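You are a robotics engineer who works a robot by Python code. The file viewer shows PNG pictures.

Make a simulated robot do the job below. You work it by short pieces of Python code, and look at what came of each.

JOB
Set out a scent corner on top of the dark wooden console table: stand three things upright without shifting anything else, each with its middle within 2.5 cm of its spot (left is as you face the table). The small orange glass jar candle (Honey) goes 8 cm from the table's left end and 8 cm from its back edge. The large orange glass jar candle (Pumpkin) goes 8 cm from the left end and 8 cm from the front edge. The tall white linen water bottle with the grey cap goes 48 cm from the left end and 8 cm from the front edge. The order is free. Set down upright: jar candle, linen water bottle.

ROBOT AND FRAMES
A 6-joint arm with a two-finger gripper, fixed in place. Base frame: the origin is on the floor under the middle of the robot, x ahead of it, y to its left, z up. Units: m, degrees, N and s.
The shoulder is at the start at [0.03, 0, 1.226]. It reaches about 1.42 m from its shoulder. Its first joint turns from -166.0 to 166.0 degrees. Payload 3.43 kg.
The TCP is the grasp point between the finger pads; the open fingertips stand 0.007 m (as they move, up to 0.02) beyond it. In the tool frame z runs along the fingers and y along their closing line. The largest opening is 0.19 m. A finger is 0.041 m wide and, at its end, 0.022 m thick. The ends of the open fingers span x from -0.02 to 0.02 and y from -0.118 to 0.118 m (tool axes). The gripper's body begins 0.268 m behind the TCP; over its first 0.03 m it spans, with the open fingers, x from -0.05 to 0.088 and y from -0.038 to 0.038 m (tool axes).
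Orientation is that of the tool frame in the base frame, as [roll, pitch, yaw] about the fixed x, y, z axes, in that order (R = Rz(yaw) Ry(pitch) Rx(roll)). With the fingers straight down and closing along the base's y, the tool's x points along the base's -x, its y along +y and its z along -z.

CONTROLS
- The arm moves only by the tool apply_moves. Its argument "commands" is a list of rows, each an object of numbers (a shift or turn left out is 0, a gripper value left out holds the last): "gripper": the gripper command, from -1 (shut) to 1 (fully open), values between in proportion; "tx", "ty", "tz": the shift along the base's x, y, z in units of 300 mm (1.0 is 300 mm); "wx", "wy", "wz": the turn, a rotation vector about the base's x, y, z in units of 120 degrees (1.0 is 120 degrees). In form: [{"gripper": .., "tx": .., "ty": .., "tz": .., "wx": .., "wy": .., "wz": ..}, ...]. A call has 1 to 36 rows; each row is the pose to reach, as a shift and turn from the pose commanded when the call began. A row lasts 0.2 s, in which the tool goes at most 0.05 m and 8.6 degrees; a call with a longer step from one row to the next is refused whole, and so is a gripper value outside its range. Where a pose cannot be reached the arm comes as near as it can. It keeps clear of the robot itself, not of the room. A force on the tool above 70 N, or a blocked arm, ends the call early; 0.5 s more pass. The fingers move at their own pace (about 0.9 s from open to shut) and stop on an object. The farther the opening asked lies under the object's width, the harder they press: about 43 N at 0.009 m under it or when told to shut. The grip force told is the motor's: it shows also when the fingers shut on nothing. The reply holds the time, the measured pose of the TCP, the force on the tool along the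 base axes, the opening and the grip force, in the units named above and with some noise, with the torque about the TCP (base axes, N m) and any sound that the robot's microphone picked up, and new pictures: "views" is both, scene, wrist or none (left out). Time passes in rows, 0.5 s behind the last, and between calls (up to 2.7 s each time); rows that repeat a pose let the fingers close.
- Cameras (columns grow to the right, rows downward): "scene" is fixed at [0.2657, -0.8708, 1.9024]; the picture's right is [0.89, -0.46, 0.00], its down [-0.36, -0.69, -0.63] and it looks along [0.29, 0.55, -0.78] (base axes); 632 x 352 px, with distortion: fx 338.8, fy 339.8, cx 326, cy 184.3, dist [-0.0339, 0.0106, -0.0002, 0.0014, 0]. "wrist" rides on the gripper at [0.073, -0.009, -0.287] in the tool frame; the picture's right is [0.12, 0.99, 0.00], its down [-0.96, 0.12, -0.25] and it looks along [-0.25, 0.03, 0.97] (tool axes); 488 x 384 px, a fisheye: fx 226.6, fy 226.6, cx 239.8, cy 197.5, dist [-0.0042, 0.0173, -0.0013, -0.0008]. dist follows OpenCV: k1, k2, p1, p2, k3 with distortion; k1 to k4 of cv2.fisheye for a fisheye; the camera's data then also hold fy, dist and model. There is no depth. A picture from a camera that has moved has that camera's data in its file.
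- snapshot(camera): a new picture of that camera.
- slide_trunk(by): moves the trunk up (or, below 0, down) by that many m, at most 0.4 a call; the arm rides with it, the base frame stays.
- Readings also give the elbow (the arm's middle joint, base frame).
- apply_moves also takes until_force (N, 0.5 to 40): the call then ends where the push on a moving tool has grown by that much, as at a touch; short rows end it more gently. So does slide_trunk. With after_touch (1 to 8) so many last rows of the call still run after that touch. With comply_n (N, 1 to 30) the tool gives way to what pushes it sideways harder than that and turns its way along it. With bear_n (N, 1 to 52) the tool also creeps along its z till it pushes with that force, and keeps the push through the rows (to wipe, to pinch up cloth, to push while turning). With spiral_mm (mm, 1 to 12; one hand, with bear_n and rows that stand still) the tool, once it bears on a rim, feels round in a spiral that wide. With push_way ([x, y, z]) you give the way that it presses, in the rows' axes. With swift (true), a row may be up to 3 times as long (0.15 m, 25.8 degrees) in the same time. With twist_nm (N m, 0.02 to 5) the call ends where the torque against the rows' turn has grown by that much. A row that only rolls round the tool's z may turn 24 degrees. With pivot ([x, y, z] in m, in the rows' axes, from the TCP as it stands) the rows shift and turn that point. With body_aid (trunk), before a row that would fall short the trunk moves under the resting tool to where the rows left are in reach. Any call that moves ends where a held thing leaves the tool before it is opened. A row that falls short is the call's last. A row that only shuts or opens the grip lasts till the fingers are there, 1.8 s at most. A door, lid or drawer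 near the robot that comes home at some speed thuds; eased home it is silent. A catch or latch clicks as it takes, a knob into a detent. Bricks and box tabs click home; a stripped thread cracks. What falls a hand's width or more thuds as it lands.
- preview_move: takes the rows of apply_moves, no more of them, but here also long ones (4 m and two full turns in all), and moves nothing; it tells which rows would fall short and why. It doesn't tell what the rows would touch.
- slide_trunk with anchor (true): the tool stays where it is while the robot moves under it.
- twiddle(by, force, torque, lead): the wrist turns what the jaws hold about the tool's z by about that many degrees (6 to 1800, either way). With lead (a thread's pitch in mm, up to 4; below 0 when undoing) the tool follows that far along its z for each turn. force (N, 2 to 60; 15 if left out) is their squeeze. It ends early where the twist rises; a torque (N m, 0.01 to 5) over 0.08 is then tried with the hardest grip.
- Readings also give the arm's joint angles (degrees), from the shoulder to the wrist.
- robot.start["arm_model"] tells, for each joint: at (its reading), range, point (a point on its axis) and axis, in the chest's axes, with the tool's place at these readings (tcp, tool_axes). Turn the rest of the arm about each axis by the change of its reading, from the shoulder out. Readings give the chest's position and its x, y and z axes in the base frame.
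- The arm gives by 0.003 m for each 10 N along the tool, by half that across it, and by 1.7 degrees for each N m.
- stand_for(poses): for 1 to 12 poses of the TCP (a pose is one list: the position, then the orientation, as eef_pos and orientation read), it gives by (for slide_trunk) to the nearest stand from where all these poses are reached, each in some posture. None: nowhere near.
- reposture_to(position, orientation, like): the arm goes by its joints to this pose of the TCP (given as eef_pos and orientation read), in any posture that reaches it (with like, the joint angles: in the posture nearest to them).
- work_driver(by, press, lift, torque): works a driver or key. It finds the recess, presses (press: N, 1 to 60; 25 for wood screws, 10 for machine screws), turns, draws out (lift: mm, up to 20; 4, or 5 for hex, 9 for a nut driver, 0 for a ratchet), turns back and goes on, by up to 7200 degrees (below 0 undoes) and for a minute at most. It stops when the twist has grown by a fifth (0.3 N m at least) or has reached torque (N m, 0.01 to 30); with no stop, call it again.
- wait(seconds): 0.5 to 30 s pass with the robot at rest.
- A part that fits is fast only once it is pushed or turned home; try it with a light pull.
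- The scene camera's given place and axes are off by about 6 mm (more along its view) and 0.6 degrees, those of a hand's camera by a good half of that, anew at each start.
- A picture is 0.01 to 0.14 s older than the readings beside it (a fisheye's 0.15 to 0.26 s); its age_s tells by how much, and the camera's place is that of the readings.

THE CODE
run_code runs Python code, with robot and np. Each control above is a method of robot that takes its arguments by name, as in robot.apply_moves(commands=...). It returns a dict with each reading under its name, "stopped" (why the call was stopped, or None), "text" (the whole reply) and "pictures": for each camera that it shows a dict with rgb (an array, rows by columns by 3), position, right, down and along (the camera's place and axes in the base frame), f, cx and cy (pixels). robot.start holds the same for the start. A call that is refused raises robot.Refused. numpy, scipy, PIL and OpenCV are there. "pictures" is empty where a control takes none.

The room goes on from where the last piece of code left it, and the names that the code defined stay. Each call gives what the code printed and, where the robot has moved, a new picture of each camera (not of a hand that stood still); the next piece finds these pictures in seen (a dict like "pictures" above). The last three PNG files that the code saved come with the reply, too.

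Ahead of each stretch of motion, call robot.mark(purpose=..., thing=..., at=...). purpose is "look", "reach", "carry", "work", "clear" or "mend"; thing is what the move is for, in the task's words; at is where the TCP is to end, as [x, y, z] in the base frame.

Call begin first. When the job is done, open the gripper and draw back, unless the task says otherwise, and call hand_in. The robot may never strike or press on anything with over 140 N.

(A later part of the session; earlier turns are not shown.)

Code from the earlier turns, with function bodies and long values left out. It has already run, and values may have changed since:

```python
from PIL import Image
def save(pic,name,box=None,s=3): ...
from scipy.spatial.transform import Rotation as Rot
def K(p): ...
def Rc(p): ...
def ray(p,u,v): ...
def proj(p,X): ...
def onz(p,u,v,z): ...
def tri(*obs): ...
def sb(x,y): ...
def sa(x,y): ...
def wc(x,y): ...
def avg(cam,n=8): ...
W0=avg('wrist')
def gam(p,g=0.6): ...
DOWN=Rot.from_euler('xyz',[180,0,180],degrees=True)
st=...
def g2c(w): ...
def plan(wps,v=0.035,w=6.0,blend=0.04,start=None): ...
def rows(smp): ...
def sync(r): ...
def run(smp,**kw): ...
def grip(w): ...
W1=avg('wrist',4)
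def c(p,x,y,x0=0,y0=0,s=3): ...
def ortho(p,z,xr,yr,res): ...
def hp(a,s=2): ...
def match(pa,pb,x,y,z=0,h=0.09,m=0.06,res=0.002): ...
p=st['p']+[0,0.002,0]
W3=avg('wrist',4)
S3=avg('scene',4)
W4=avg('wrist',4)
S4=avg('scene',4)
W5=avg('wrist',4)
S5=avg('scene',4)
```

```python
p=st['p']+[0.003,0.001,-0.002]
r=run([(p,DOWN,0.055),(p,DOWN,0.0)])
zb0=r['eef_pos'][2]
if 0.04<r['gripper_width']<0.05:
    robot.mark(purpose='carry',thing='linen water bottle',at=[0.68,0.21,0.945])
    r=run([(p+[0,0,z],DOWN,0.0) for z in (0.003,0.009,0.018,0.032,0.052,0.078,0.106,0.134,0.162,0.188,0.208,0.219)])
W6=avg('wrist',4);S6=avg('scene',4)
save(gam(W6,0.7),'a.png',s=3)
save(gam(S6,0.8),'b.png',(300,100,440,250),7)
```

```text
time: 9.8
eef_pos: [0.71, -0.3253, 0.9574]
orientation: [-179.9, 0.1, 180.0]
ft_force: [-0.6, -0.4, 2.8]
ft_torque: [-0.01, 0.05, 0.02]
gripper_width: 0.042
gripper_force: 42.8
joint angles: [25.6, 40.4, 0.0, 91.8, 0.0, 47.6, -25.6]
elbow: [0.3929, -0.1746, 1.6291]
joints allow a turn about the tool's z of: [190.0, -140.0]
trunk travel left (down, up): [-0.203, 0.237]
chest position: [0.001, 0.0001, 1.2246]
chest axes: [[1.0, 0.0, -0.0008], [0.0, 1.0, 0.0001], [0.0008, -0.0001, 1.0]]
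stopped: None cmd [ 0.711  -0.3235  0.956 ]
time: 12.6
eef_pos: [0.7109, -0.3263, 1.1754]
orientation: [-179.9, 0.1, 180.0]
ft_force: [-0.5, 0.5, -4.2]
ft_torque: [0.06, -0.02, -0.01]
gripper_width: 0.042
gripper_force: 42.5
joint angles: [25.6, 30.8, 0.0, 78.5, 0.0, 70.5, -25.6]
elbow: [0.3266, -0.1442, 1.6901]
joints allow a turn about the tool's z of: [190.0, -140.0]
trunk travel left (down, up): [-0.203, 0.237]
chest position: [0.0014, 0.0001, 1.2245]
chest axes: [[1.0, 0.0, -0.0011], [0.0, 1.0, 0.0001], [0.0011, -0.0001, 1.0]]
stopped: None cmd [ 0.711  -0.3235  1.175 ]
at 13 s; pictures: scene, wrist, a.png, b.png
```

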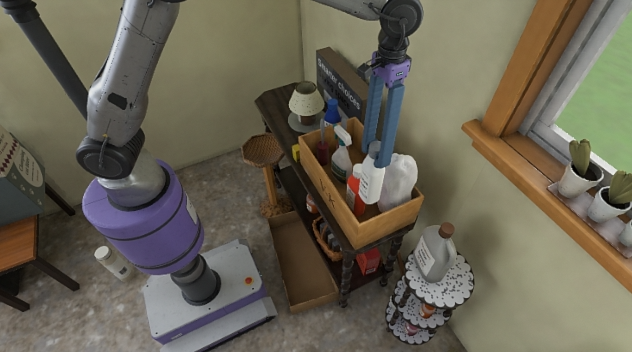

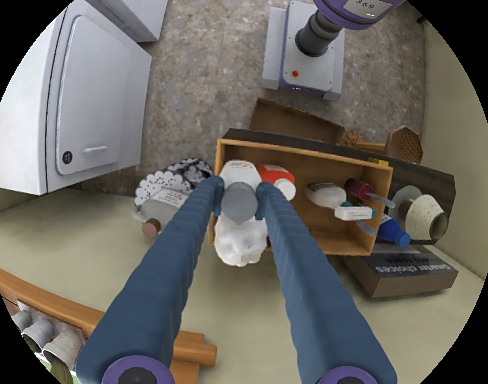

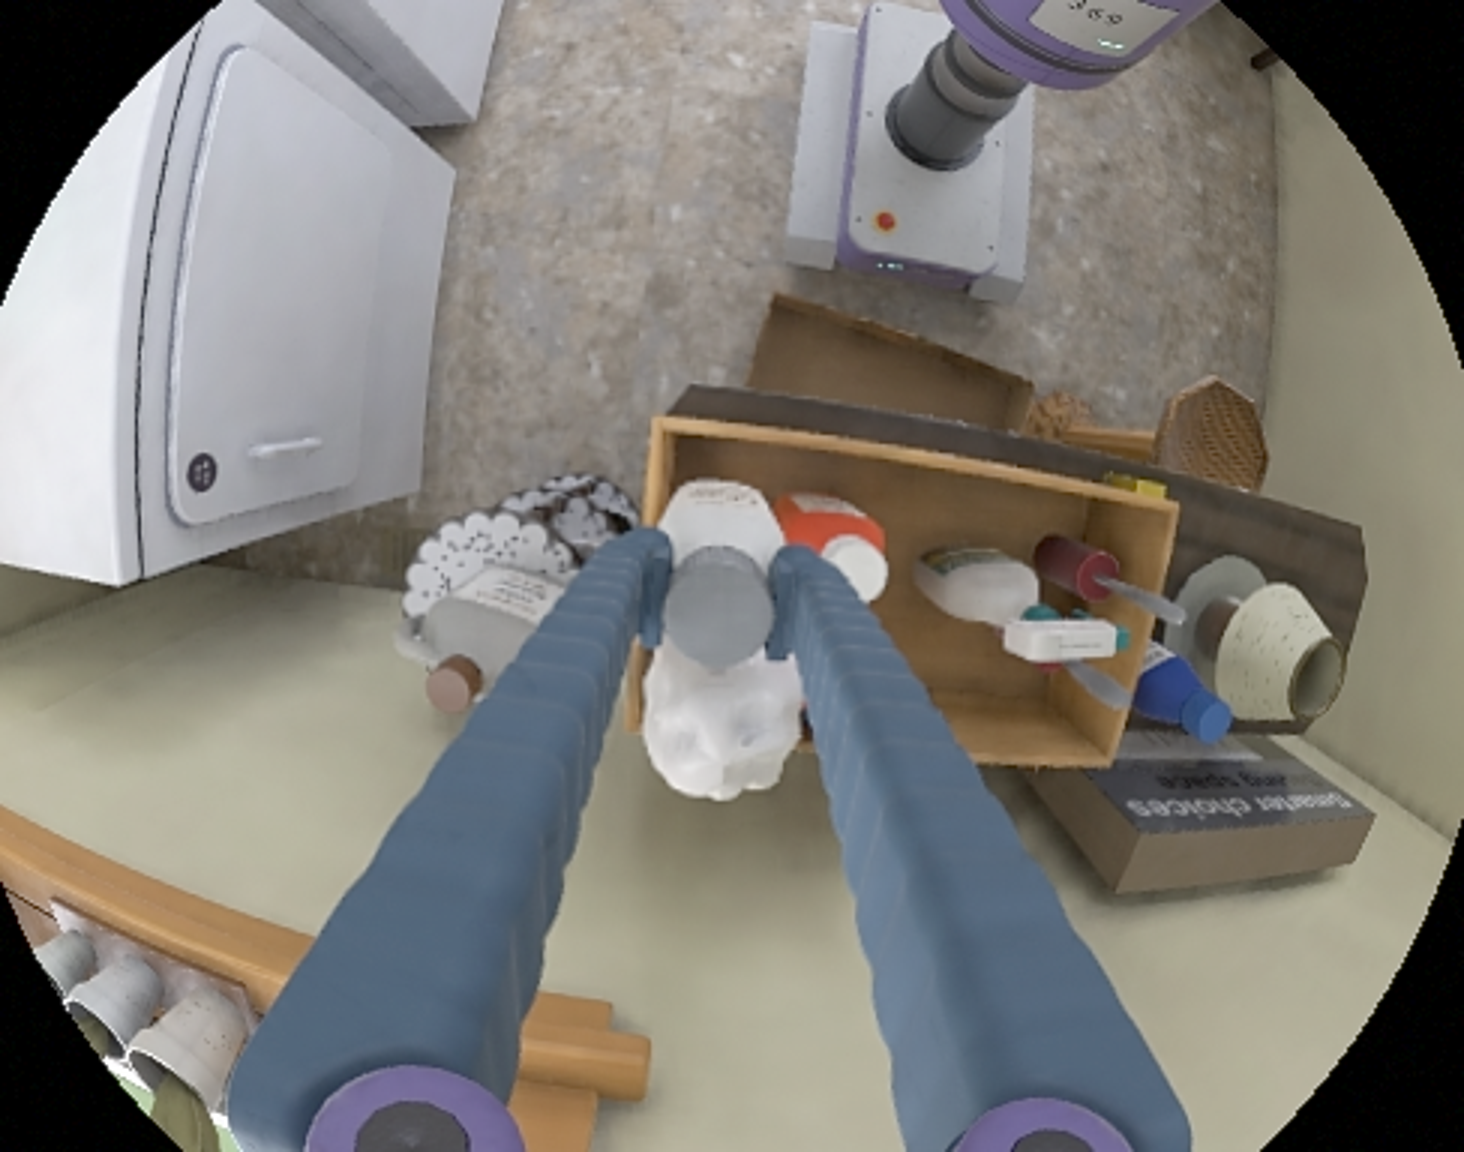

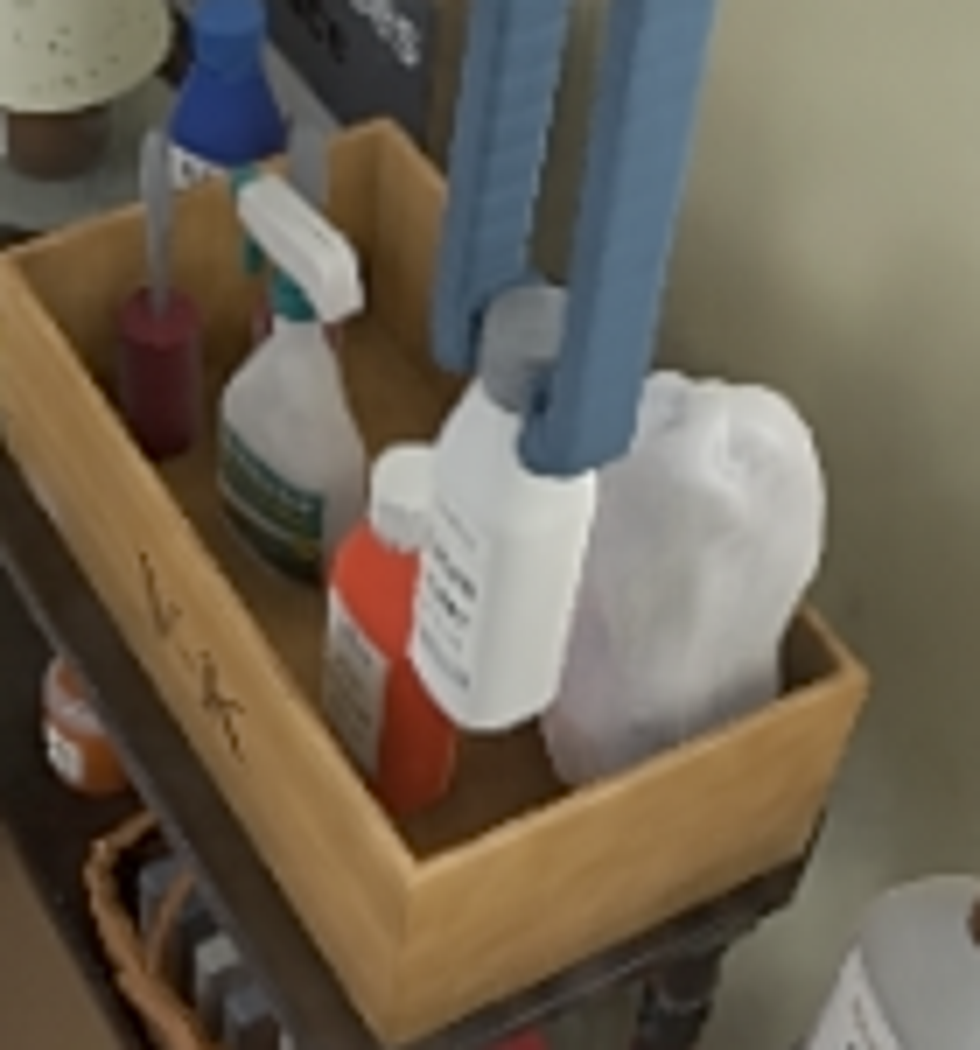

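```python
pts={
'crateFL':[(1315,587),(1265,542),(1223,519),(1177,502)],
'crateBL':[(1220,868),(1174,840),(1141,803),(1111,766)],
'tableFL':[(1443,580),(1419,552),(1395,538),(1361,526)],
'tableFL2':[None,(1422,608),(1399,595),(1367,578)],
'blue':[(1333,828),(1296,795),(1258,757),(1213,722)],
'lamp':[(1422,767),(1392,732),(1360,708),(1318,677)],
'boxFR':[(1238,932),(1201,908),(1172,872),(1141,833)],
'boxFL':[None,(1429,864),(1406,843),(1376,816)],
'boxBR':[(1200,992),(1166,969),(1140,932),(1117,890)],
'brown':[None,None,(417,727),(449,690)],
'handle':[(1334,730),(1285,686),(1236,649),(1186,616)],
'wicker':[(1300,412),(1266,386),(1243,378),(1213,375)],
'cardFL':[(1091,408),(1061,388),(1049,381),(1033,381)],
'cardFR':[(815,305),(781,287),(779,290),(775,293)],
'yellow':[(1283,556),(1239,516),(1203,497),(1166,486)],
'washer1':[(459,168),(435,153),(444,160),(456,172)],
'washer2':[(72,668),(40,630),(75,604),(120,585)],
'washer3':[(162,528),(135,498),(164,482),(201,472)],
}
for k,v in pts.items():
    print(k,tri(*[c(W,*q) for W,q in zip((W0,W1,W4,W6),v) if q]))
```

```text
crateFL (array([0.6372, 0.1067, 0.9065]), [0.0002, 0.001, 0.0013, 0.0007])
crateBL (array([0.9122, 0.1056, 0.9112]), [0.0028, 0.0021, 0.0047, 0.0027])
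tableFL (array([0.6007, 0.6647, 0.7243]), [0.0016, 0.0014, 0.0017, 0.0015])
tableFL2 (array([0.679 , 0.7101, 0.7282]), [0.001, 0.0025, 0.0027])
blue (array([0.8321, 0.1688, 0.9754]), [0.0016, 0.0029, 0.0028, 0.0009])
lamp (array([0.7893, 0.3586, 0.9422]), [0.0026, 0.0006, 0.0017, 0.0035])
boxFR (array([0.9926, 0.1785, 0.9201]), [0.0011, 0.0028, 0.0036, 0.0017])
boxFL (array([1.001 , 0.6874, 0.9129]), [0.0021, 0.0044, 0.0024])
boxBR (array([1.0776, 0.179 , 0.9173]), [0.0031, 0.0031, 0.0051, 0.0047])
brown (array([ 0.9094, -0.5664,  0.8891]), [0.0011, 0.0011])
handle (array([0.7292, 0.0707, 0.9983]), [0.0007, 0.0022, 0.0025, 0.0014])
wicker (array([0.4223, 0.4236, 0.5576]), [0.0023, 0.0027, 0.0004, 0.0004])
cardFL (array([0.4495, 0.2934, 0.1321]), [0.0015, 0.0035, 0.0053, 0.001])
cardFR (array([ 0.3505, -0.2557,  0.0447]), [0.0009, 0.0023, 0.0019, 0.0027])
yellow (array([0.6216, 0.1638, 0.8077]), [0.001, 0.0015, 0.0028, 0.0015])
washer1 (array([ 0.2052, -0.8678,  0.2898]), [0.006, 0.0057, 0.005, 0.0045])
washer2 (array([ 0.8455, -0.9902,  0.9138]), [0.0036, 0.0038, 0.002, 0.0025])
washer3 (array([ 0.7338, -0.9732,  0.7747]), [0.0012, 0.0006, 0.0028, 0.0018])
at 13 s; pictures: none, as the robot has not moved
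```

```python
robot.mark(purpose='carry',thing='linen water bottle',at=[0.68,0.23,0.945])
r=run(plan([([0.615,-0.305,1.19],DOWN,0.0),([0.615,0.10,1.19],DOWN,0.0),([0.68,0.23,1.16],DOWN,0.0),([0.68,0.23,1.09],DOWN,0.0)],v=0.038,blend=0.05))
W7=avg('wrist',4);S7=avg('scene',4)
save(gam(W7,0.7),'a.png',s=3)
save(gam(W7,0.7),'b.png',(260,90,460,320),6)
save(gam(S7,0.7),'c.png',(235,40,385,190),7)
```

```text
time: 17.5
eef_pos: [0.6797, 0.2285, 1.0907]
orientation: [-179.9, 0.2, 180.0]
ft_force: [0.1, -1.1, -4.5]
ft_torque: [0.01, 0.01, -0.01]
gripper_width: 0.042
gripper_force: 42.2
joint angles: [-19.5, 27.6, 0.0, 96.2, -0.2, 56.0, 19.7]
elbow: [0.3149, 0.1039, 1.7136]
joints allow a turn about the tool's z of: [150.0, -190.0]
trunk travel left (down, up): [-0.203, 0.237]
chest position: [0.0013, 0.0003, 1.2246]
chest axes: [[1.0, 0.0, -0.001], [0.0, 1.0, -0.0001], [0.001, 0.0001, 1.0]]
stopped: None cmd [0.68 0.23 1.09]
at 17 s; pictures: scene, wrist, a.png, b.png, c.png
```

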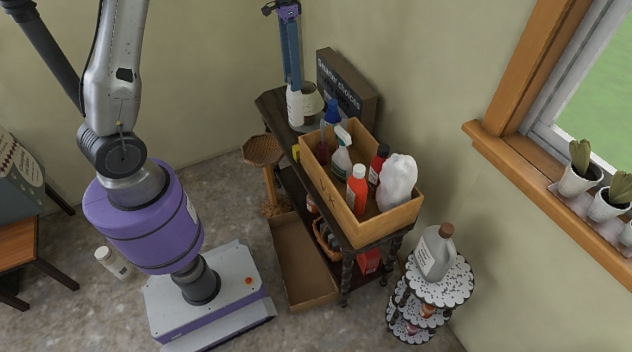

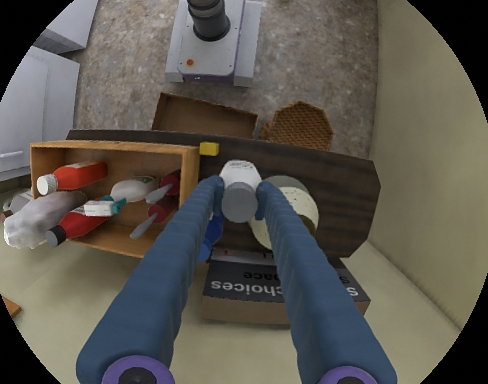

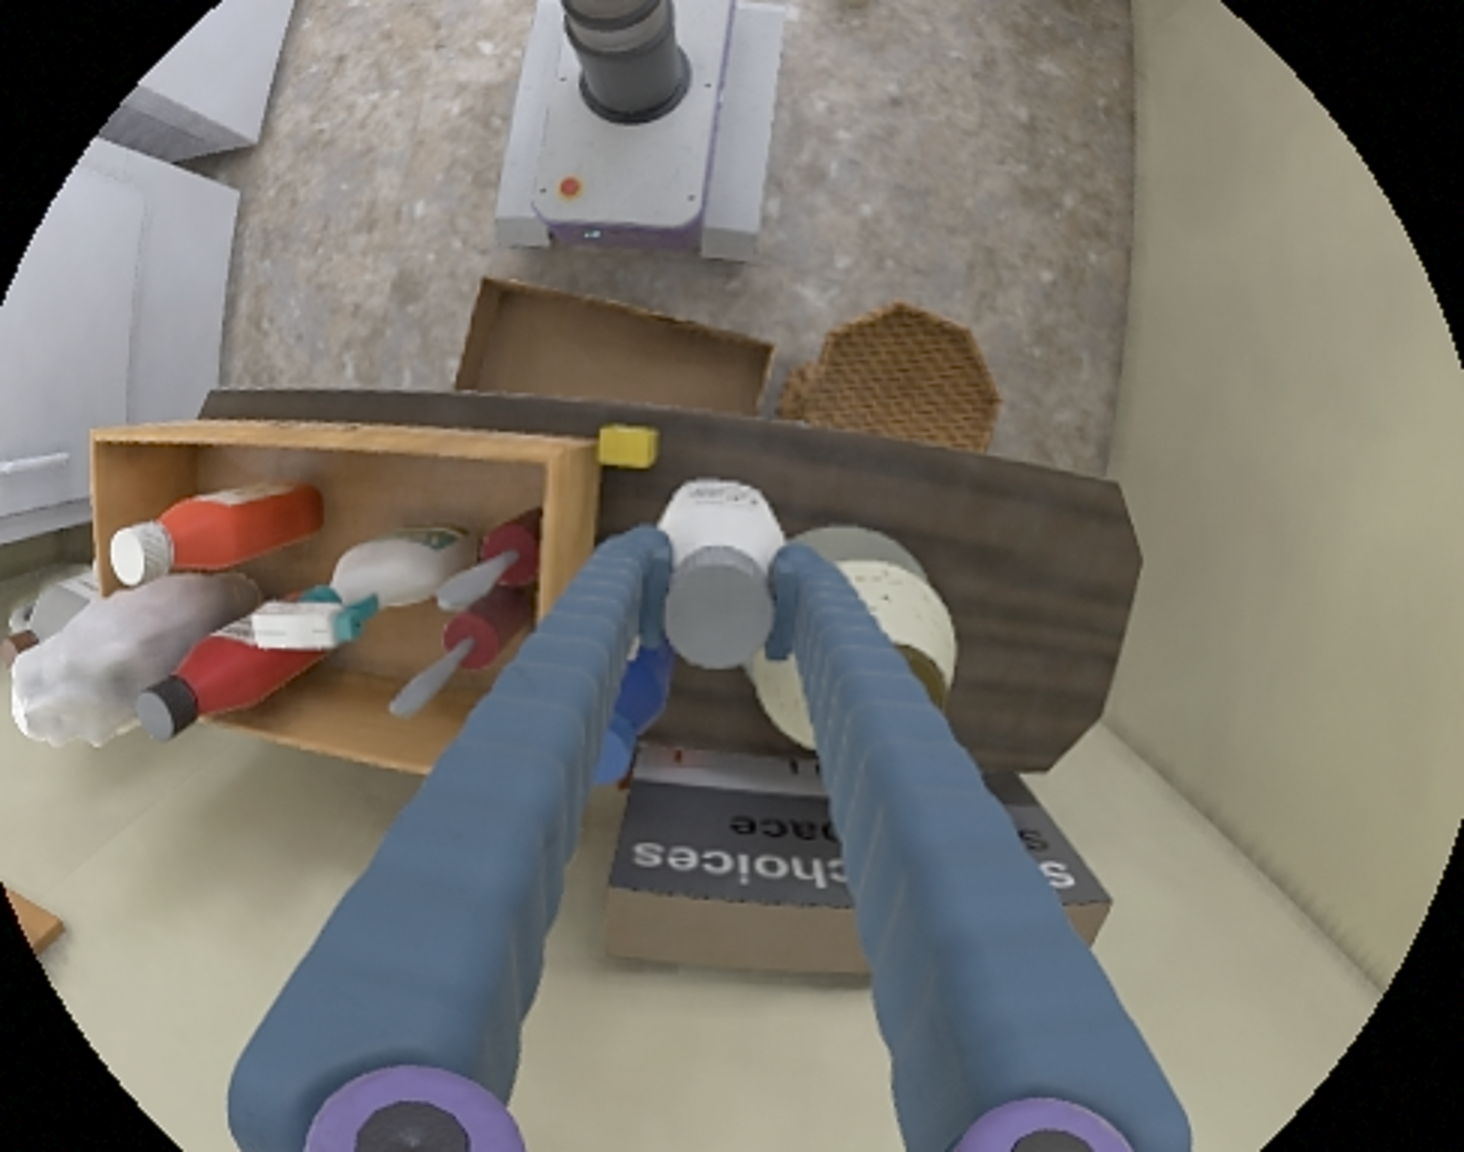

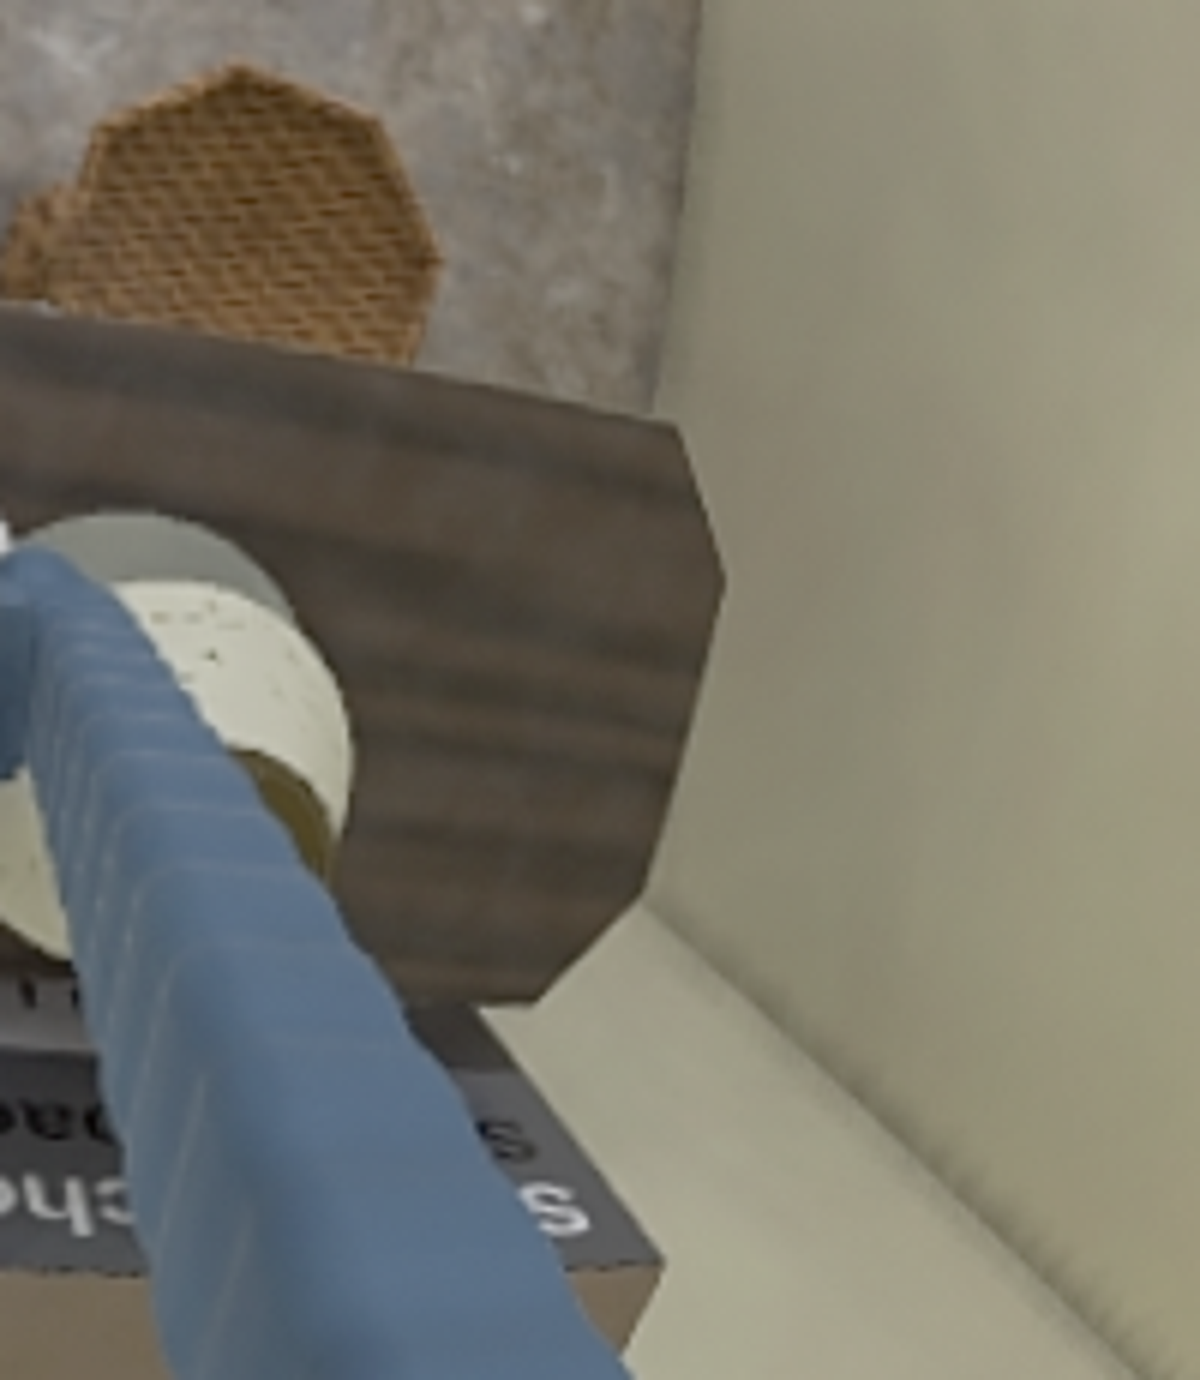

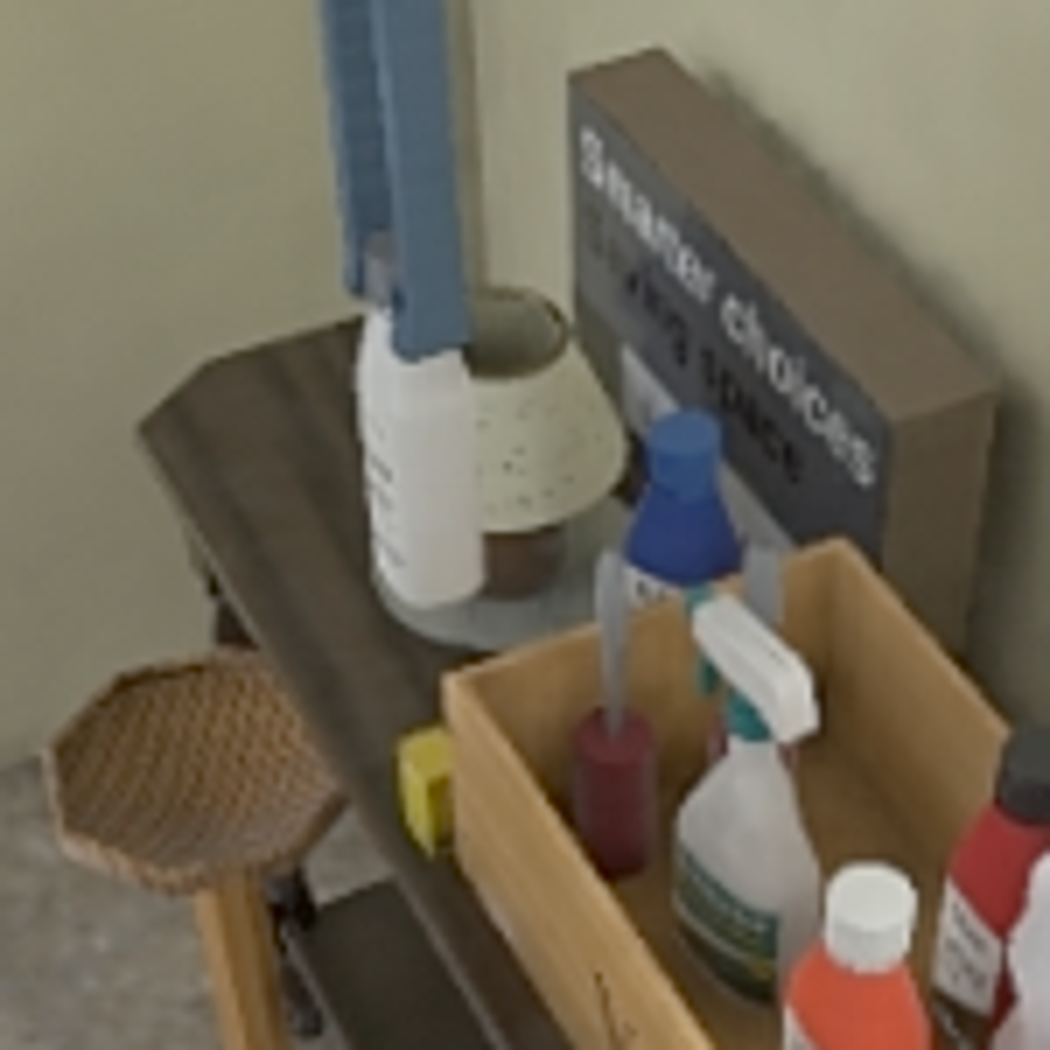

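```python
from scipy.optimize import least_squares
F={'S':S7,'W0':W0,'W1':W1,'W4':W4,'W6':W6,'W7':W7}
OBS={}
def add(k,f,x,y,x0=0,y0=0,s=3): OBS.setdefault(k,{})[f]=(x0+(x+.5)/s-.5,y0+(y+.5)/s-.5)
for k,v in pts.items():
    if k.startswith('washer') or k in('yellow','handle'): continue
    for f,q in zip(('W0','W1','W4','W6'),v):
        if q: add(k,f,*q)
for f,q in zip(('W0','W1','W4','W6','W7'),[(941,230),(904,210),(895,213),(885,221),(569,187)]): add('estop',f,*q)
for f,q in zip(('W0','W1','W4','W6','W7'),[(755,432),(692,394),(686,385),(690,384),(212,389)]): add('tableFR',f,*q)
for f,q in zip(('W0','W1','W4','W6','W7'),[(731,473),(648,436),(642,422),(653,417),(90,431)]): add('crateFR',f,*q)
add('tableFL','W7',678,426,260,90,6);add('tableFL2','W7',726,578,260,90,6);add('boxFL','W7',667,1262,260,90,6);add('wicker','W7',236,62,260,90,6)
add('tableBL','W7',534,1005,260,90,6);add('tableBL','W6',1303,734)
add('boxFR','W7',610,886);add('boxBR','W7',607,955);add('cardFR','W7',483,277);add('cardFL','W7',775,345)
for k,q in dict(tableFL=(138,430),tableFL2=(206,360),boxFL=(568,76),boxFR=(893,422),boxBR=(998,388),blue=(686,433),crateBL=(843,536),crateFL=(442,675)).items(): add(k,'S',*q,235,40,7)
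add('estop','S',621,702,0,0,2.5);add('brown','S',909,712,220,50,4);add('lamp','S',567,218,235,60,8);add('crateFR','S',408,880,300,100,7);add('cardFR','S',176,1098,265,150,7);add('cardFL','S',20,480,265,150,7)
FIXZ={}
def addfloor(ref,others,xy,thr=0.8):
    for x,y in xy:
        k='fl%s_%.2f_%.2f'%(ref,x,y); o={}
        for f in others:
            dx,dy,s=match(F[ref],F[f],x,y,h=0.07)
            if s>thr: o[f]=tuple(proj(F[f],[x+dx,y+dy,0])[0])
        if o:
            o[ref]=tuple(proj(F[ref],[x,y,0])[0]);OBS.setdefault(k,{}).update(o);FIXZ[k]=0;print(k,list(o))
addfloor('W1',['S','W0','W4','W6','W7'],[(0.4,-0.5),(0.6,-0.6),(0.1,-0.5),(0.1,-0.75),(0.45,-0.75),(0.1,0.55),(0.3,0.55),(0.25,0.8),(0.4,0.85),(0.5,-0.42),(-0.1,0.6),(0.3,0.4),(0.42,-0.4)])
def adj(f,d,mount=None):
    p=dict(F[f] if isinstance(f,str) else f);R=Rc(p);pos=np.array(p['position'],float)
    if mount is not None: pos=pos+R@mount[:3];R=R@Rot.from_rotvec(mount[3:]).as_matrix()
    pos=pos+R@d[:3];R=R@Rot.from_rotvec(d[3:]).as_matrix()
    p['position']=pos;p['right'],p['down'],p['along']=R.T;return p
def BA(show=True):
    global C,X,MOUNT
    fs=list(F);ks=[k for k in OBS if len(OBS[k])>1]
    X0=np.array([tri(*[(F[f],*uv) for f,uv in OBS[k].items()])[0] for k in ks])
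    n=6+6*len(fs)
    idx={f:[i for i,k in enumerate(ks) if f in OBS[k]] for f in fs}
    def res(v):
        m=v[:6];out=[m[:3]/0.003,m[3:]/np.radians(0.3)];Xs=v[n:].reshape(-1,3)
        for j,f in enumerate(fs):
            d=v[6+6*j:12+6*j]
            out+=[d[:3]/0.006,d[3:]/np.radians(0.5)] if f=='S' else [d[:3]/0.0007,d[3:]/np.radians(0.07)]
            if not idx[f]: continue
            p=adj(f,d,None if f=='S' else m)
            w=np.array([0.3 if ks[i] in FIXZ else 0.5 for i in idx[f]])[:,None]
            out.append(((proj(p,Xs[idx[f]])-np.array([OBS[ks[i]][f] for i in idx[f]]))/w).ravel())
        out.append(np.array([(Xs[i,2]-FIXZ[k])/0.001 for i,k in enumerate(ks) if k in FIXZ]))
        return np.concatenate(out)
    s=least_squares(res,np.r_[np.zeros(n),X0.ravel()],loss='soft_l1',f_scale=1.5,x_scale=0.01,max_nfev=60)
    v=s.x;MOUNT=v[:6];C={f:adj(f,v[6+6*j:12+6*j],None if f=='S' else MOUNT) for j,f in enumerate(fs)}
    X=dict(zip(ks,v[n:].reshape(-1,3)))
    print('mount',MOUNT[:3],np.degrees(MOUNT[3:]),'scene',v[6:9],np.degrees(v[9:12]))
    for k in ks:
        if show and k not in FIXZ: print(k,X[k],[round(float(np.linalg.norm(proj(C[f],X[k])[0]-uv)),1) for f,uv in OBS[k].items()])
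def cw(p): return adj(p,np.zeros(6),MOUNT)
def cs(p): q=dict(C['S']);q['rgb']=p['rgb'];return q
BA()
zt=np.mean([X[k][2] for k in('tableFL','tableFL2','tableFR','tableBL')]);print(zt)
for q in [(0,303),(400,366),(678,426),(726,578),(643,890),(534,1005)]: print(onz(*c(C['W7'],*q,260,90,6),zt))
print(onz(*c(C['W7'],680,746),zt))
```

```text
flW1_0.40_-0.50 ['W0', 'W4', 'W6', 'W7', 'W1']
flW1_0.60_-0.60 ['W0', 'W4', 'W6', 'W1']
flW1_0.10_-0.50 ['W0', 'W4', 'W6', 'W7', 'W1']
flW1_0.10_-0.75 ['W0', 'W4', 'W6', 'W7', 'W1']
flW1_0.45_-0.75 ['W0', 'W4', 'W6', 'W7', 'W1']
flW1_0.10_0.55 ['W0', 'W4', 'W6', 'W7', 'W1']
flW1_0.30_0.55 ['S', 'W0', 'W4', 'W6', 'W1']
flW1_0.25_0.80 ['S', 'W0', 'W4', 'W7', 'W1']
flW1_0.40_0.85 ['W0', 'W4', 'W1']
flW1_0.50_-0.42 ['W0', 'W4', 'W6', 'W7', 'W1']
flW1_-0.10_0.60 ['W0', 'W4', 'W6', 'W7', 'W1']
flW1_0.30_0.40 ['S', 'W0', 'W4', 'W6', 'W7', 'W1']
flW1_0.42_-0.40 ['W0', 'W4', 'W6', 'W1']
mount [-0.0032  0.0002  0.0063] [-0.0047 -0.4028  0.0625] scene [ 0.0018  0.0112 -0.0047] [-0.5192 -0.0345 -0.3775]
crateFL [0.641  0.1011 0.8969] [0.2, 0.1, 0.2, 0.3, 0.5]
crateBL [0.9152 0.0965 0.9041] [1.2, 0.3, 0.9, 0.5, 0.5]
tableFL [0.6065 0.6374 0.7234] [0.3, 0.1, 0.3, 0.3, 0.2, 0.6]
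tableFL2 [0.6837 0.6909 0.7223] [0.2, 0.6, 0.3, 0.4, 0.3]
blue [0.8345 0.158  0.9694] [0.5, 0.6, 0.5, 0.2, 0.1]
lamp [0.7938 0.351  0.9323] [0.8, 0.6, 0.4, 0.9, 0.2]
boxFR [0.9911 0.1632 0.9176] [0.5, 0.4, 0.2, 0.4, 0.3, 0.3]
boxFL [0.9933 0.6461 0.9145] [0.1, 0.4, 0.8, 0.5, 0.4]
boxBR [1.0748 0.1629 0.9161] [0.9, 0.2, 0.7, 1.1, 0.6, 0.2]
brown [ 0.8873 -0.553   0.9321] [0.2, 0.4, 0.1]
wicker [0.4316 0.4032 0.5589] [0.8, 0.2, 0.2, 0.2, 0.7]
cardFL [0.4567 0.2849 0.1192] [0.3, 0.2, 0.9, 0.4, 0.6, 1.3]
cardFR [ 0.3701 -0.2735  0.1185] [0.3, 0.3, 1.0, 0.4, 0.4, 0.2]
estop [ 0.2253 -0.0954  0.2373] [0.1, 0.0, 0.4, 0.1, 0.2, 0.3]
tableFR [ 0.6034 -0.3794  0.7258] [0.3, 0.2, 0.1, 0.3, 0.2]
crateFR [ 0.64   -0.3964  0.9003] [5.8, 0.8, 0.8, 0.5, 0.4, 0.6]
tableBL [0.9472 0.6357 0.7252] [0.2, 0.3]
0.7241867674177481
[0.6034 0.2665 0.7242]
[0.6036 0.4681 0.7242]
[0.6057 0.6371 0.7242]
[0.6821 0.6895 0.7242]
[0.8692 0.6878 0.7242]
[0.9469 0.6361 0.7242]
[0.9476 0.2069 0.7242]
at 17 s; pictures: none, as the robot has not moved
```

```python
Y=tri(c(C['W7'],646,430),c(C['W6'],1166,486),c(C['W0'],1283,556));print(Y)
yb=[onz(*c(C['W7'],*q),0.724) for q in [(658,429),(657,458)]];print(yb)
if max(Y[0][1],yb[0][1],yb[1][1])<0.162:
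    robot.mark(purpose='carry',thing='linen water bottle',at=[0.684,0.21,0.945])
    r=run(plan([([0.6845,0.2115,1.045],DOWN,0.0),([0.6845,0.2115,0.962],DOWN,0.0)],v=0.026,blend=0.02))
    r=run([(np.array([0.6845,0.2115,z]),DOWN,0.0) for z in np.arange(0.959,0.929,-0.003)],until_force=3.5)
W8=avg('wrist',4);S8=avg('scene',4)
save(gam(W8,0.7),'a.png',s=3)
save(gam(S8,0.7),'c.png',(235,40,385,190),7)
```

```text
(array([0.6255, 0.1515, 0.8045]), [0.0016, 0.0009, 0.0011])
[array([0.6239, 0.1533, 0.724 ]), array([0.6515, 0.1553, 0.724 ])]
time: 19.4
eef_pos: [0.6831, 0.2101, 0.9626]
orientation: [-179.9, 0.2, 180.0]
ft_force: [0.3, -0.1, -3.7]
ft_torque: [0.03, -0.02, -0.02]
gripper_width: 0.042
gripper_force: 42.8
joint angles: [-17.9, 34.9, 0.0, 103.0, -0.2, 41.9, 18.1]
elbow: [0.3782, 0.113, 1.6687]
joints allow a turn about the tool's z of: [150.0, -190.0]
trunk travel left (down, up): [-0.203, 0.237]
chest position: [0.0014, 0.0002, 1.2245]
chest axes: [[1.0, 0.0, -0.0011], [0.0, 1.0, 0.0], [0.0011, 0.0, 1.0]]
stopped: None cmd [0.6845 0.2115 0.962 ]
time: 21.3
eef_pos: [0.6849, 0.2093, 0.9463]
orientation: [-179.9, 0.0, 180.0]
ft_force: [-0.1, 0.8, -3.2]
ft_torque: [0.0, 0.1, 0.03]
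gripper_width: 0.042
gripper_force: 41.9
joint angles: [-17.9, 36.0, 0.0, 103.3, -0.2, 40.7, 18.1]
elbow: [0.381, 0.1137, 1.6599]
joints allow a turn about the tool's z of: [150.0, -190.0]
trunk travel left (down, up): [-0.203, 0.237]
chest position: [0.0014, 0.0004, 1.2245]
chest axes: [[1.0, 0.0, -0.0011], [0.0, 1.0, -0.0002], [0.0011, 0.0002, 1.0]]
stopped in row 7: the force on the tool changed by as much as was asked; the commanded pose now lies on the row's line, as far along as the tool got
stopped: stopped in row 7: the force on the tool changed by as much as was asked; the commanded pose now lies on the row's line, as far along as the tool got cmd [0.6849 0.2093 0.9463]
at 21 s; pictures: scene, wrist, a.png, c.png
```

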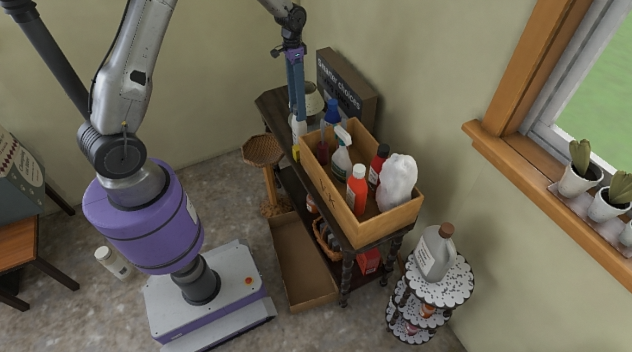

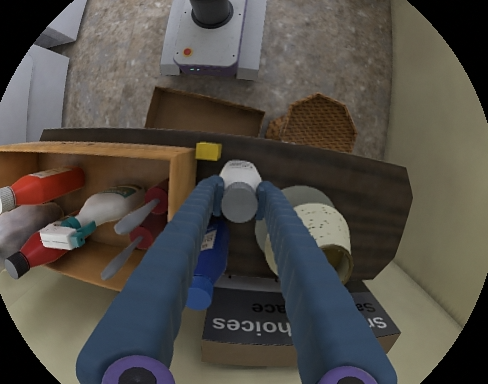

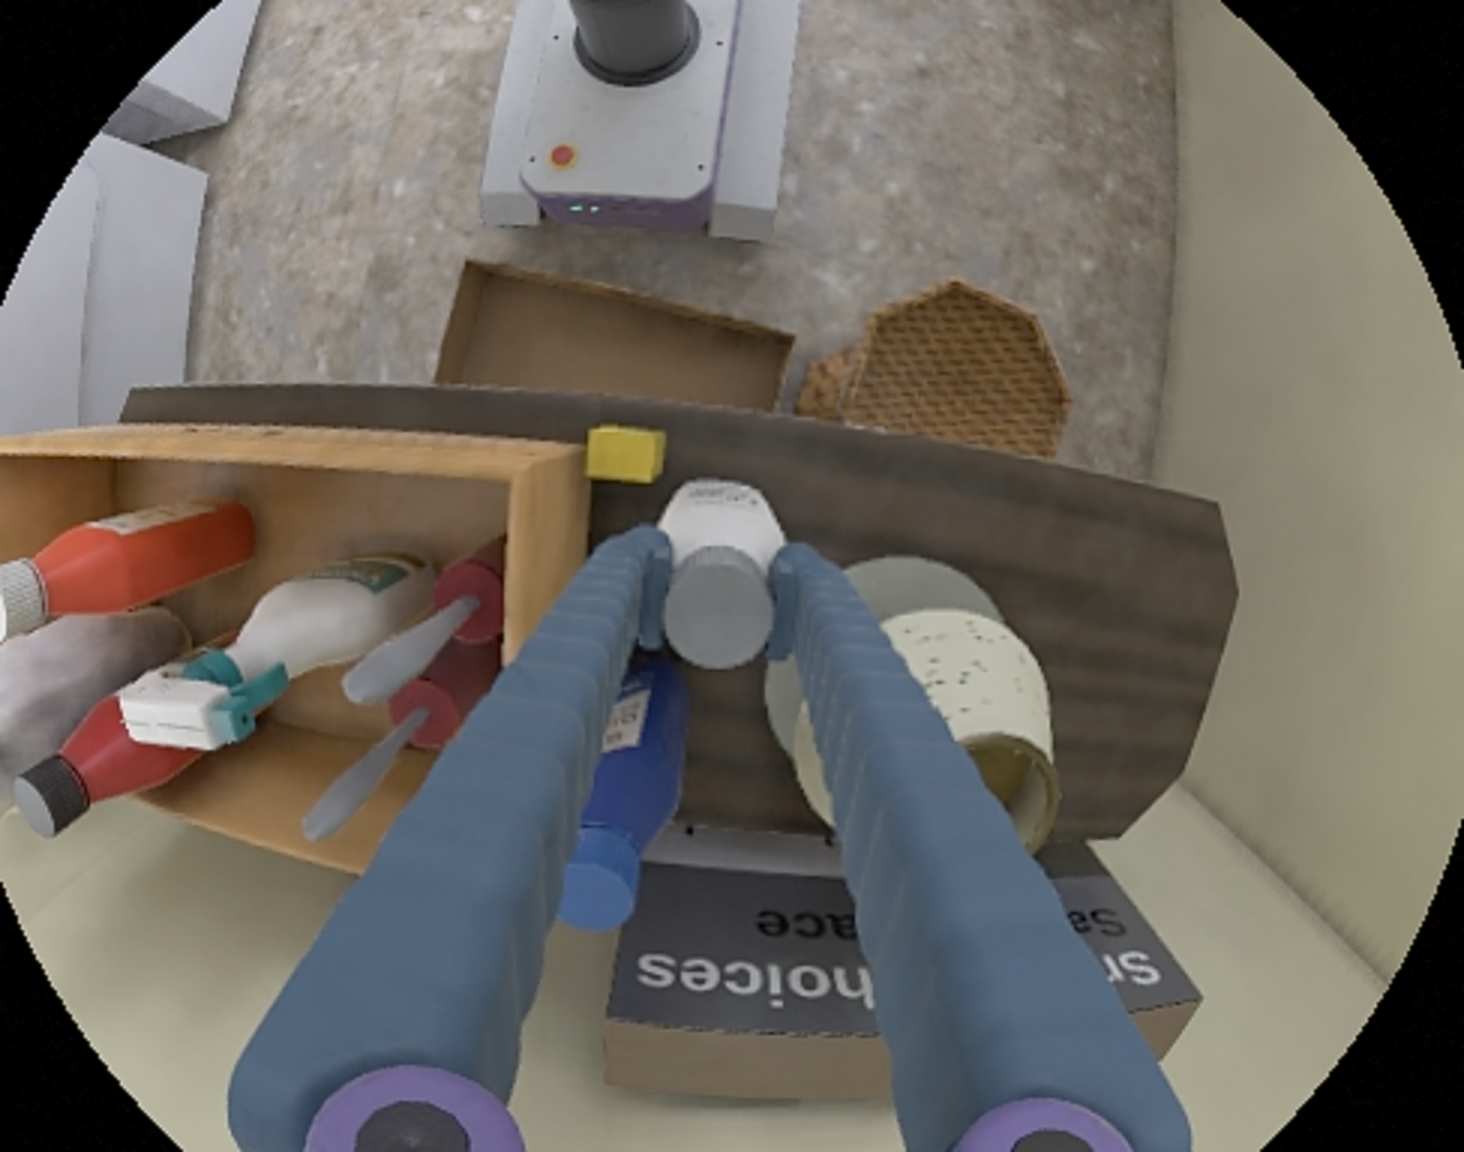

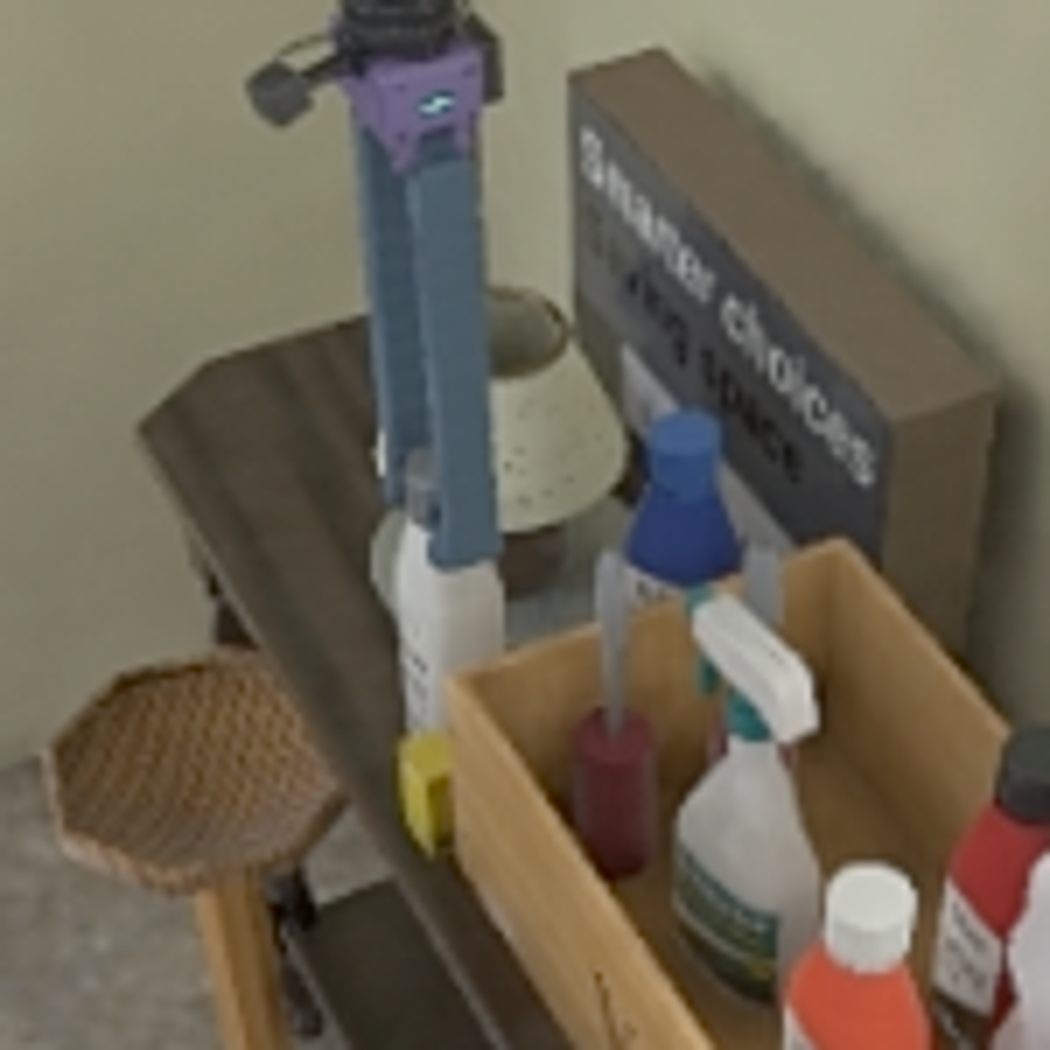

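```python
F['W8']=W8
for k,q in dict(tableFL=(1218,503),tableFL2=(1239,592),tableBL=(1118,838),boxFL=(1203,997),boxFR=(606,1018),boxBR=(605,1083),estop=(562,155),cardFR=(466,259),cardFL=(797,335),wicker=(953,278),tableFR=(132,387)).items(): add(k,'W8',*q)
add('tableBL2','W8',1181,775);add('tableBL2','W7',643,890,260,90,6)
del OBS['crateFR']['W0']
addfloor('W7',['S','W8','W1'],[(0.4,-0.5),(0.1,-0.5),(0.1,0.55),(0.2,0.45),(0.2,0.7),(0.15,0.85),(0.3,0.88),(0.0,0.7)])
BA()
CS=C['S']
def onx(p,u,v,x):
    o,d=ray(p,u,v); return o+d*(x-o[0])/d[0]
def ony(p,u,v,y):
    o,d=ray(p,u,v); return o+d*(y-o[1])/d[1]
b=lambda x,y:c(CS,x,y,265,150,7)
print('legs',onz(*b(548,1085),0),onz(*b(830,935),0),onz(*b(97,255),0))
for z in (0.15,0.2,0.25):
    print(z,'shelf front',onz(*b(100,215),z),onz(*b(215,430),z),onz(*b(440,830),z),'right',onz(*b(600,992),z),onz(*b(820,880),z),'left',onz(*b(170,112),z),'jar bottom',onz(*b(343,443),z))
a=lambda x,y:c(CS,x,y,370,240,9)
def circ(Pn):
    Pn=np.array(Pn)[:,:2];A=np.c_[2*Pn,np.ones(len(Pn))];s=np.linalg.lstsq(A,(Pn**2).sum(1),rcond=None)[0];return np.r_[s[:2],np.sqrt(s[2]+s[0]**2+s[1]**2)]
top=[(345,160),(320,235),(323,318),(360,412),(425,495),(515,560),(620,600),(725,605),(820,570),(890,505),(925,425),(925,335),(895,240),(835,150)]
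mid=[(250,375),(222,455),(225,540),(255,625),(310,700),(385,755),(478,790),(565,792),(648,765),(705,710)]
bot=[(170,560),(146,630),(148,705),(175,780),(222,848),(290,900),(365,932),(445,932),(515,908),(568,858)]
for nm,q,zs in(('top',top,(0.6,0.65,0.7)),('mid',mid,(0.3,0.35,0.4,0.45)),('bot',bot,(0.05,0.1,0.15))):
    for z in zs: print(nm,z,circ([onz(*a(*u),z) for u in q]))
for z in (0.6,0.65,0.7): print('W4 top',z,circ([onz(*c(C['W4'],*u),z) for u in [(380,620),(384,588),(400,560),(424,538),(456,527),(487,527),(520,540),(546,562),(566,592)]]))
Image.fromarray(np.hstack([ortho(C[f],0,(-0.5,1.3),(-1.3,1.2),0.003) for f in ('W6','W7')])).save('a.png')
```

```text
flW7_0.40_-0.50 ['W8', 'W1', 'W7']
flW7_0.10_-0.50 ['W8', 'W1', 'W7']
flW7_0.10_0.55 ['W8', 'W1', 'W7']
flW7_0.20_0.45 ['S', 'W8', 'W1', 'W7']
flW7_0.20_0.70 ['S', 'W8', 'W1', 'W7']
flW7_0.15_0.85 ['S', 'W8', 'W1', 'W7']
flW7_0.30_0.88 ['S', 'W8', 'W7']
flW7_0.00_0.70 ['W8', 'W1', 'W7']
mount [-0.0042 -0.      0.0059] [-0.117  -0.2926  0.0679] scene [ 0.0027  0.0115 -0.0038] [-0.4374 -0.0551 -0.3993]
crateFL [0.6414 0.1014 0.8981] [0.2, 0.1, 0.3, 0.3, 0.4]
crateBL [0.916  0.0975 0.9051] [1.2, 0.4, 0.9, 0.4, 0.4]
tableFL [0.6072 0.6372 0.7264] [0.3, 0.1, 0.3, 0.3, 0.3, 0.7, 0.2]
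tableFL2 [0.6839 0.6906 0.7256] [0.2, 0.7, 0.2, 0.4, 0.3, 0.1]
blue [0.8349 0.1584 0.9709] [0.5, 0.6, 0.5, 0.2, 0.1]
lamp [0.794  0.3509 0.9346] [0.8, 0.6, 0.4, 0.9, 0.2]
boxFR [0.9908 0.1626 0.9205] [0.6, 0.4, 0.2, 0.4, 0.5, 0.3, 0.3]
boxFL [0.9934 0.6466 0.9167] [0.3, 0.5, 0.9, 0.4, 0.4, 0.3]
boxBR [1.0747 0.1627 0.919 ] [1.0, 0.1, 0.8, 1.1, 0.4, 0.2, 0.3]
brown [ 0.8873 -0.5522  0.9336] [0.3, 0.4, 0.1]
wicker [0.4329 0.4044 0.5601] [1.0, 0.0, 0.3, 0.3, 0.5, 0.4]
cardFL [0.4576 0.2903 0.1141] [0.3, 0.2, 0.9, 0.5, 0.3, 1.5, 0.8]
cardFR [ 0.3718 -0.272   0.1207] [0.3, 0.2, 1.1, 0.5, 0.2, 0.3, 0.2]
estop [ 0.2268 -0.0942  0.2388] [0.1, 0.0, 0.4, 0.1, 0.1, 0.2, 0.2]
tableFR [ 0.6044 -0.3789  0.7272] [0.3, 0.3, 0.1, 0.3, 0.3, 0.4]
crateFR [ 0.6413 -0.3953  0.9018] [1.0, 0.5, 0.5, 0.3, 0.5]
tableBL [0.9476 0.6358 0.7272] [0.2, 0.4, 0.2]
tableBL2 [0.8695 0.6826 0.7327] [0.6, 0.7]
legs [ 0.6469 -0.3575 -0.    ] [ 0.916  -0.3561  0.    ] [0.6471 0.5858 0.    ]
0.15 shelf front [0.6375 0.513  0.15  ] [0.635  0.2405 0.15  ] [ 0.6384 -0.1847  0.15  ] right [ 0.6855 -0.3556  0.15  ] [ 0.8818 -0.3567  0.15  ] left [0.7482 0.602  0.15  ] jar bottom [0.7298 0.1766 0.15  ]
0.2 shelf front [0.6268 0.4731 0.2   ] [0.6244 0.2084 0.2   ] [ 0.6276 -0.2047  0.2   ] right [ 0.6734 -0.3707  0.2   ] [ 0.8641 -0.3718  0.2   ] left [0.7343 0.5595 0.2   ] jar bottom [0.7165 0.1463 0.2   ]
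0.25 shelf front [0.6161 0.4332 0.25  ] [0.6137 0.1763 0.25  ] [ 0.6169 -0.2246  0.25  ] right [ 0.6613 -0.3857  0.25  ] [ 0.8464 -0.3868  0.25  ] left [0.7204 0.5171 0.25  ] jar bottom [0.7031 0.116  0.25  ]
top 0.6 [ 0.9333 -0.5912  0.1361]
top 0.65 [ 0.9075 -0.6024  0.1308]
top 0.7 [ 0.8816 -0.6136  0.1256]
mid 0.3 [ 0.9438 -0.5877  0.1393]
mid 0.35 [ 0.9225 -0.5969  0.1349]
mid 0.4 [ 0.9012 -0.6061  0.1306]
mid 0.45 [ 0.8799 -0.6153  0.1262]
bot 0.05 [ 0.9329 -0.5931  0.1374]
bot 0.1 [ 0.9148 -0.6009  0.1337]
bot 0.15 [ 0.8967 -0.6088  0.13  ]
W4 top 0.6 [ 0.9245 -0.6229  0.1369]
W4 top 0.65 [ 0.9061 -0.6047  0.1281]
W4 top 0.7 [ 0.8876 -0.5865  0.1194]
at 21 s; pictures: a.png
```

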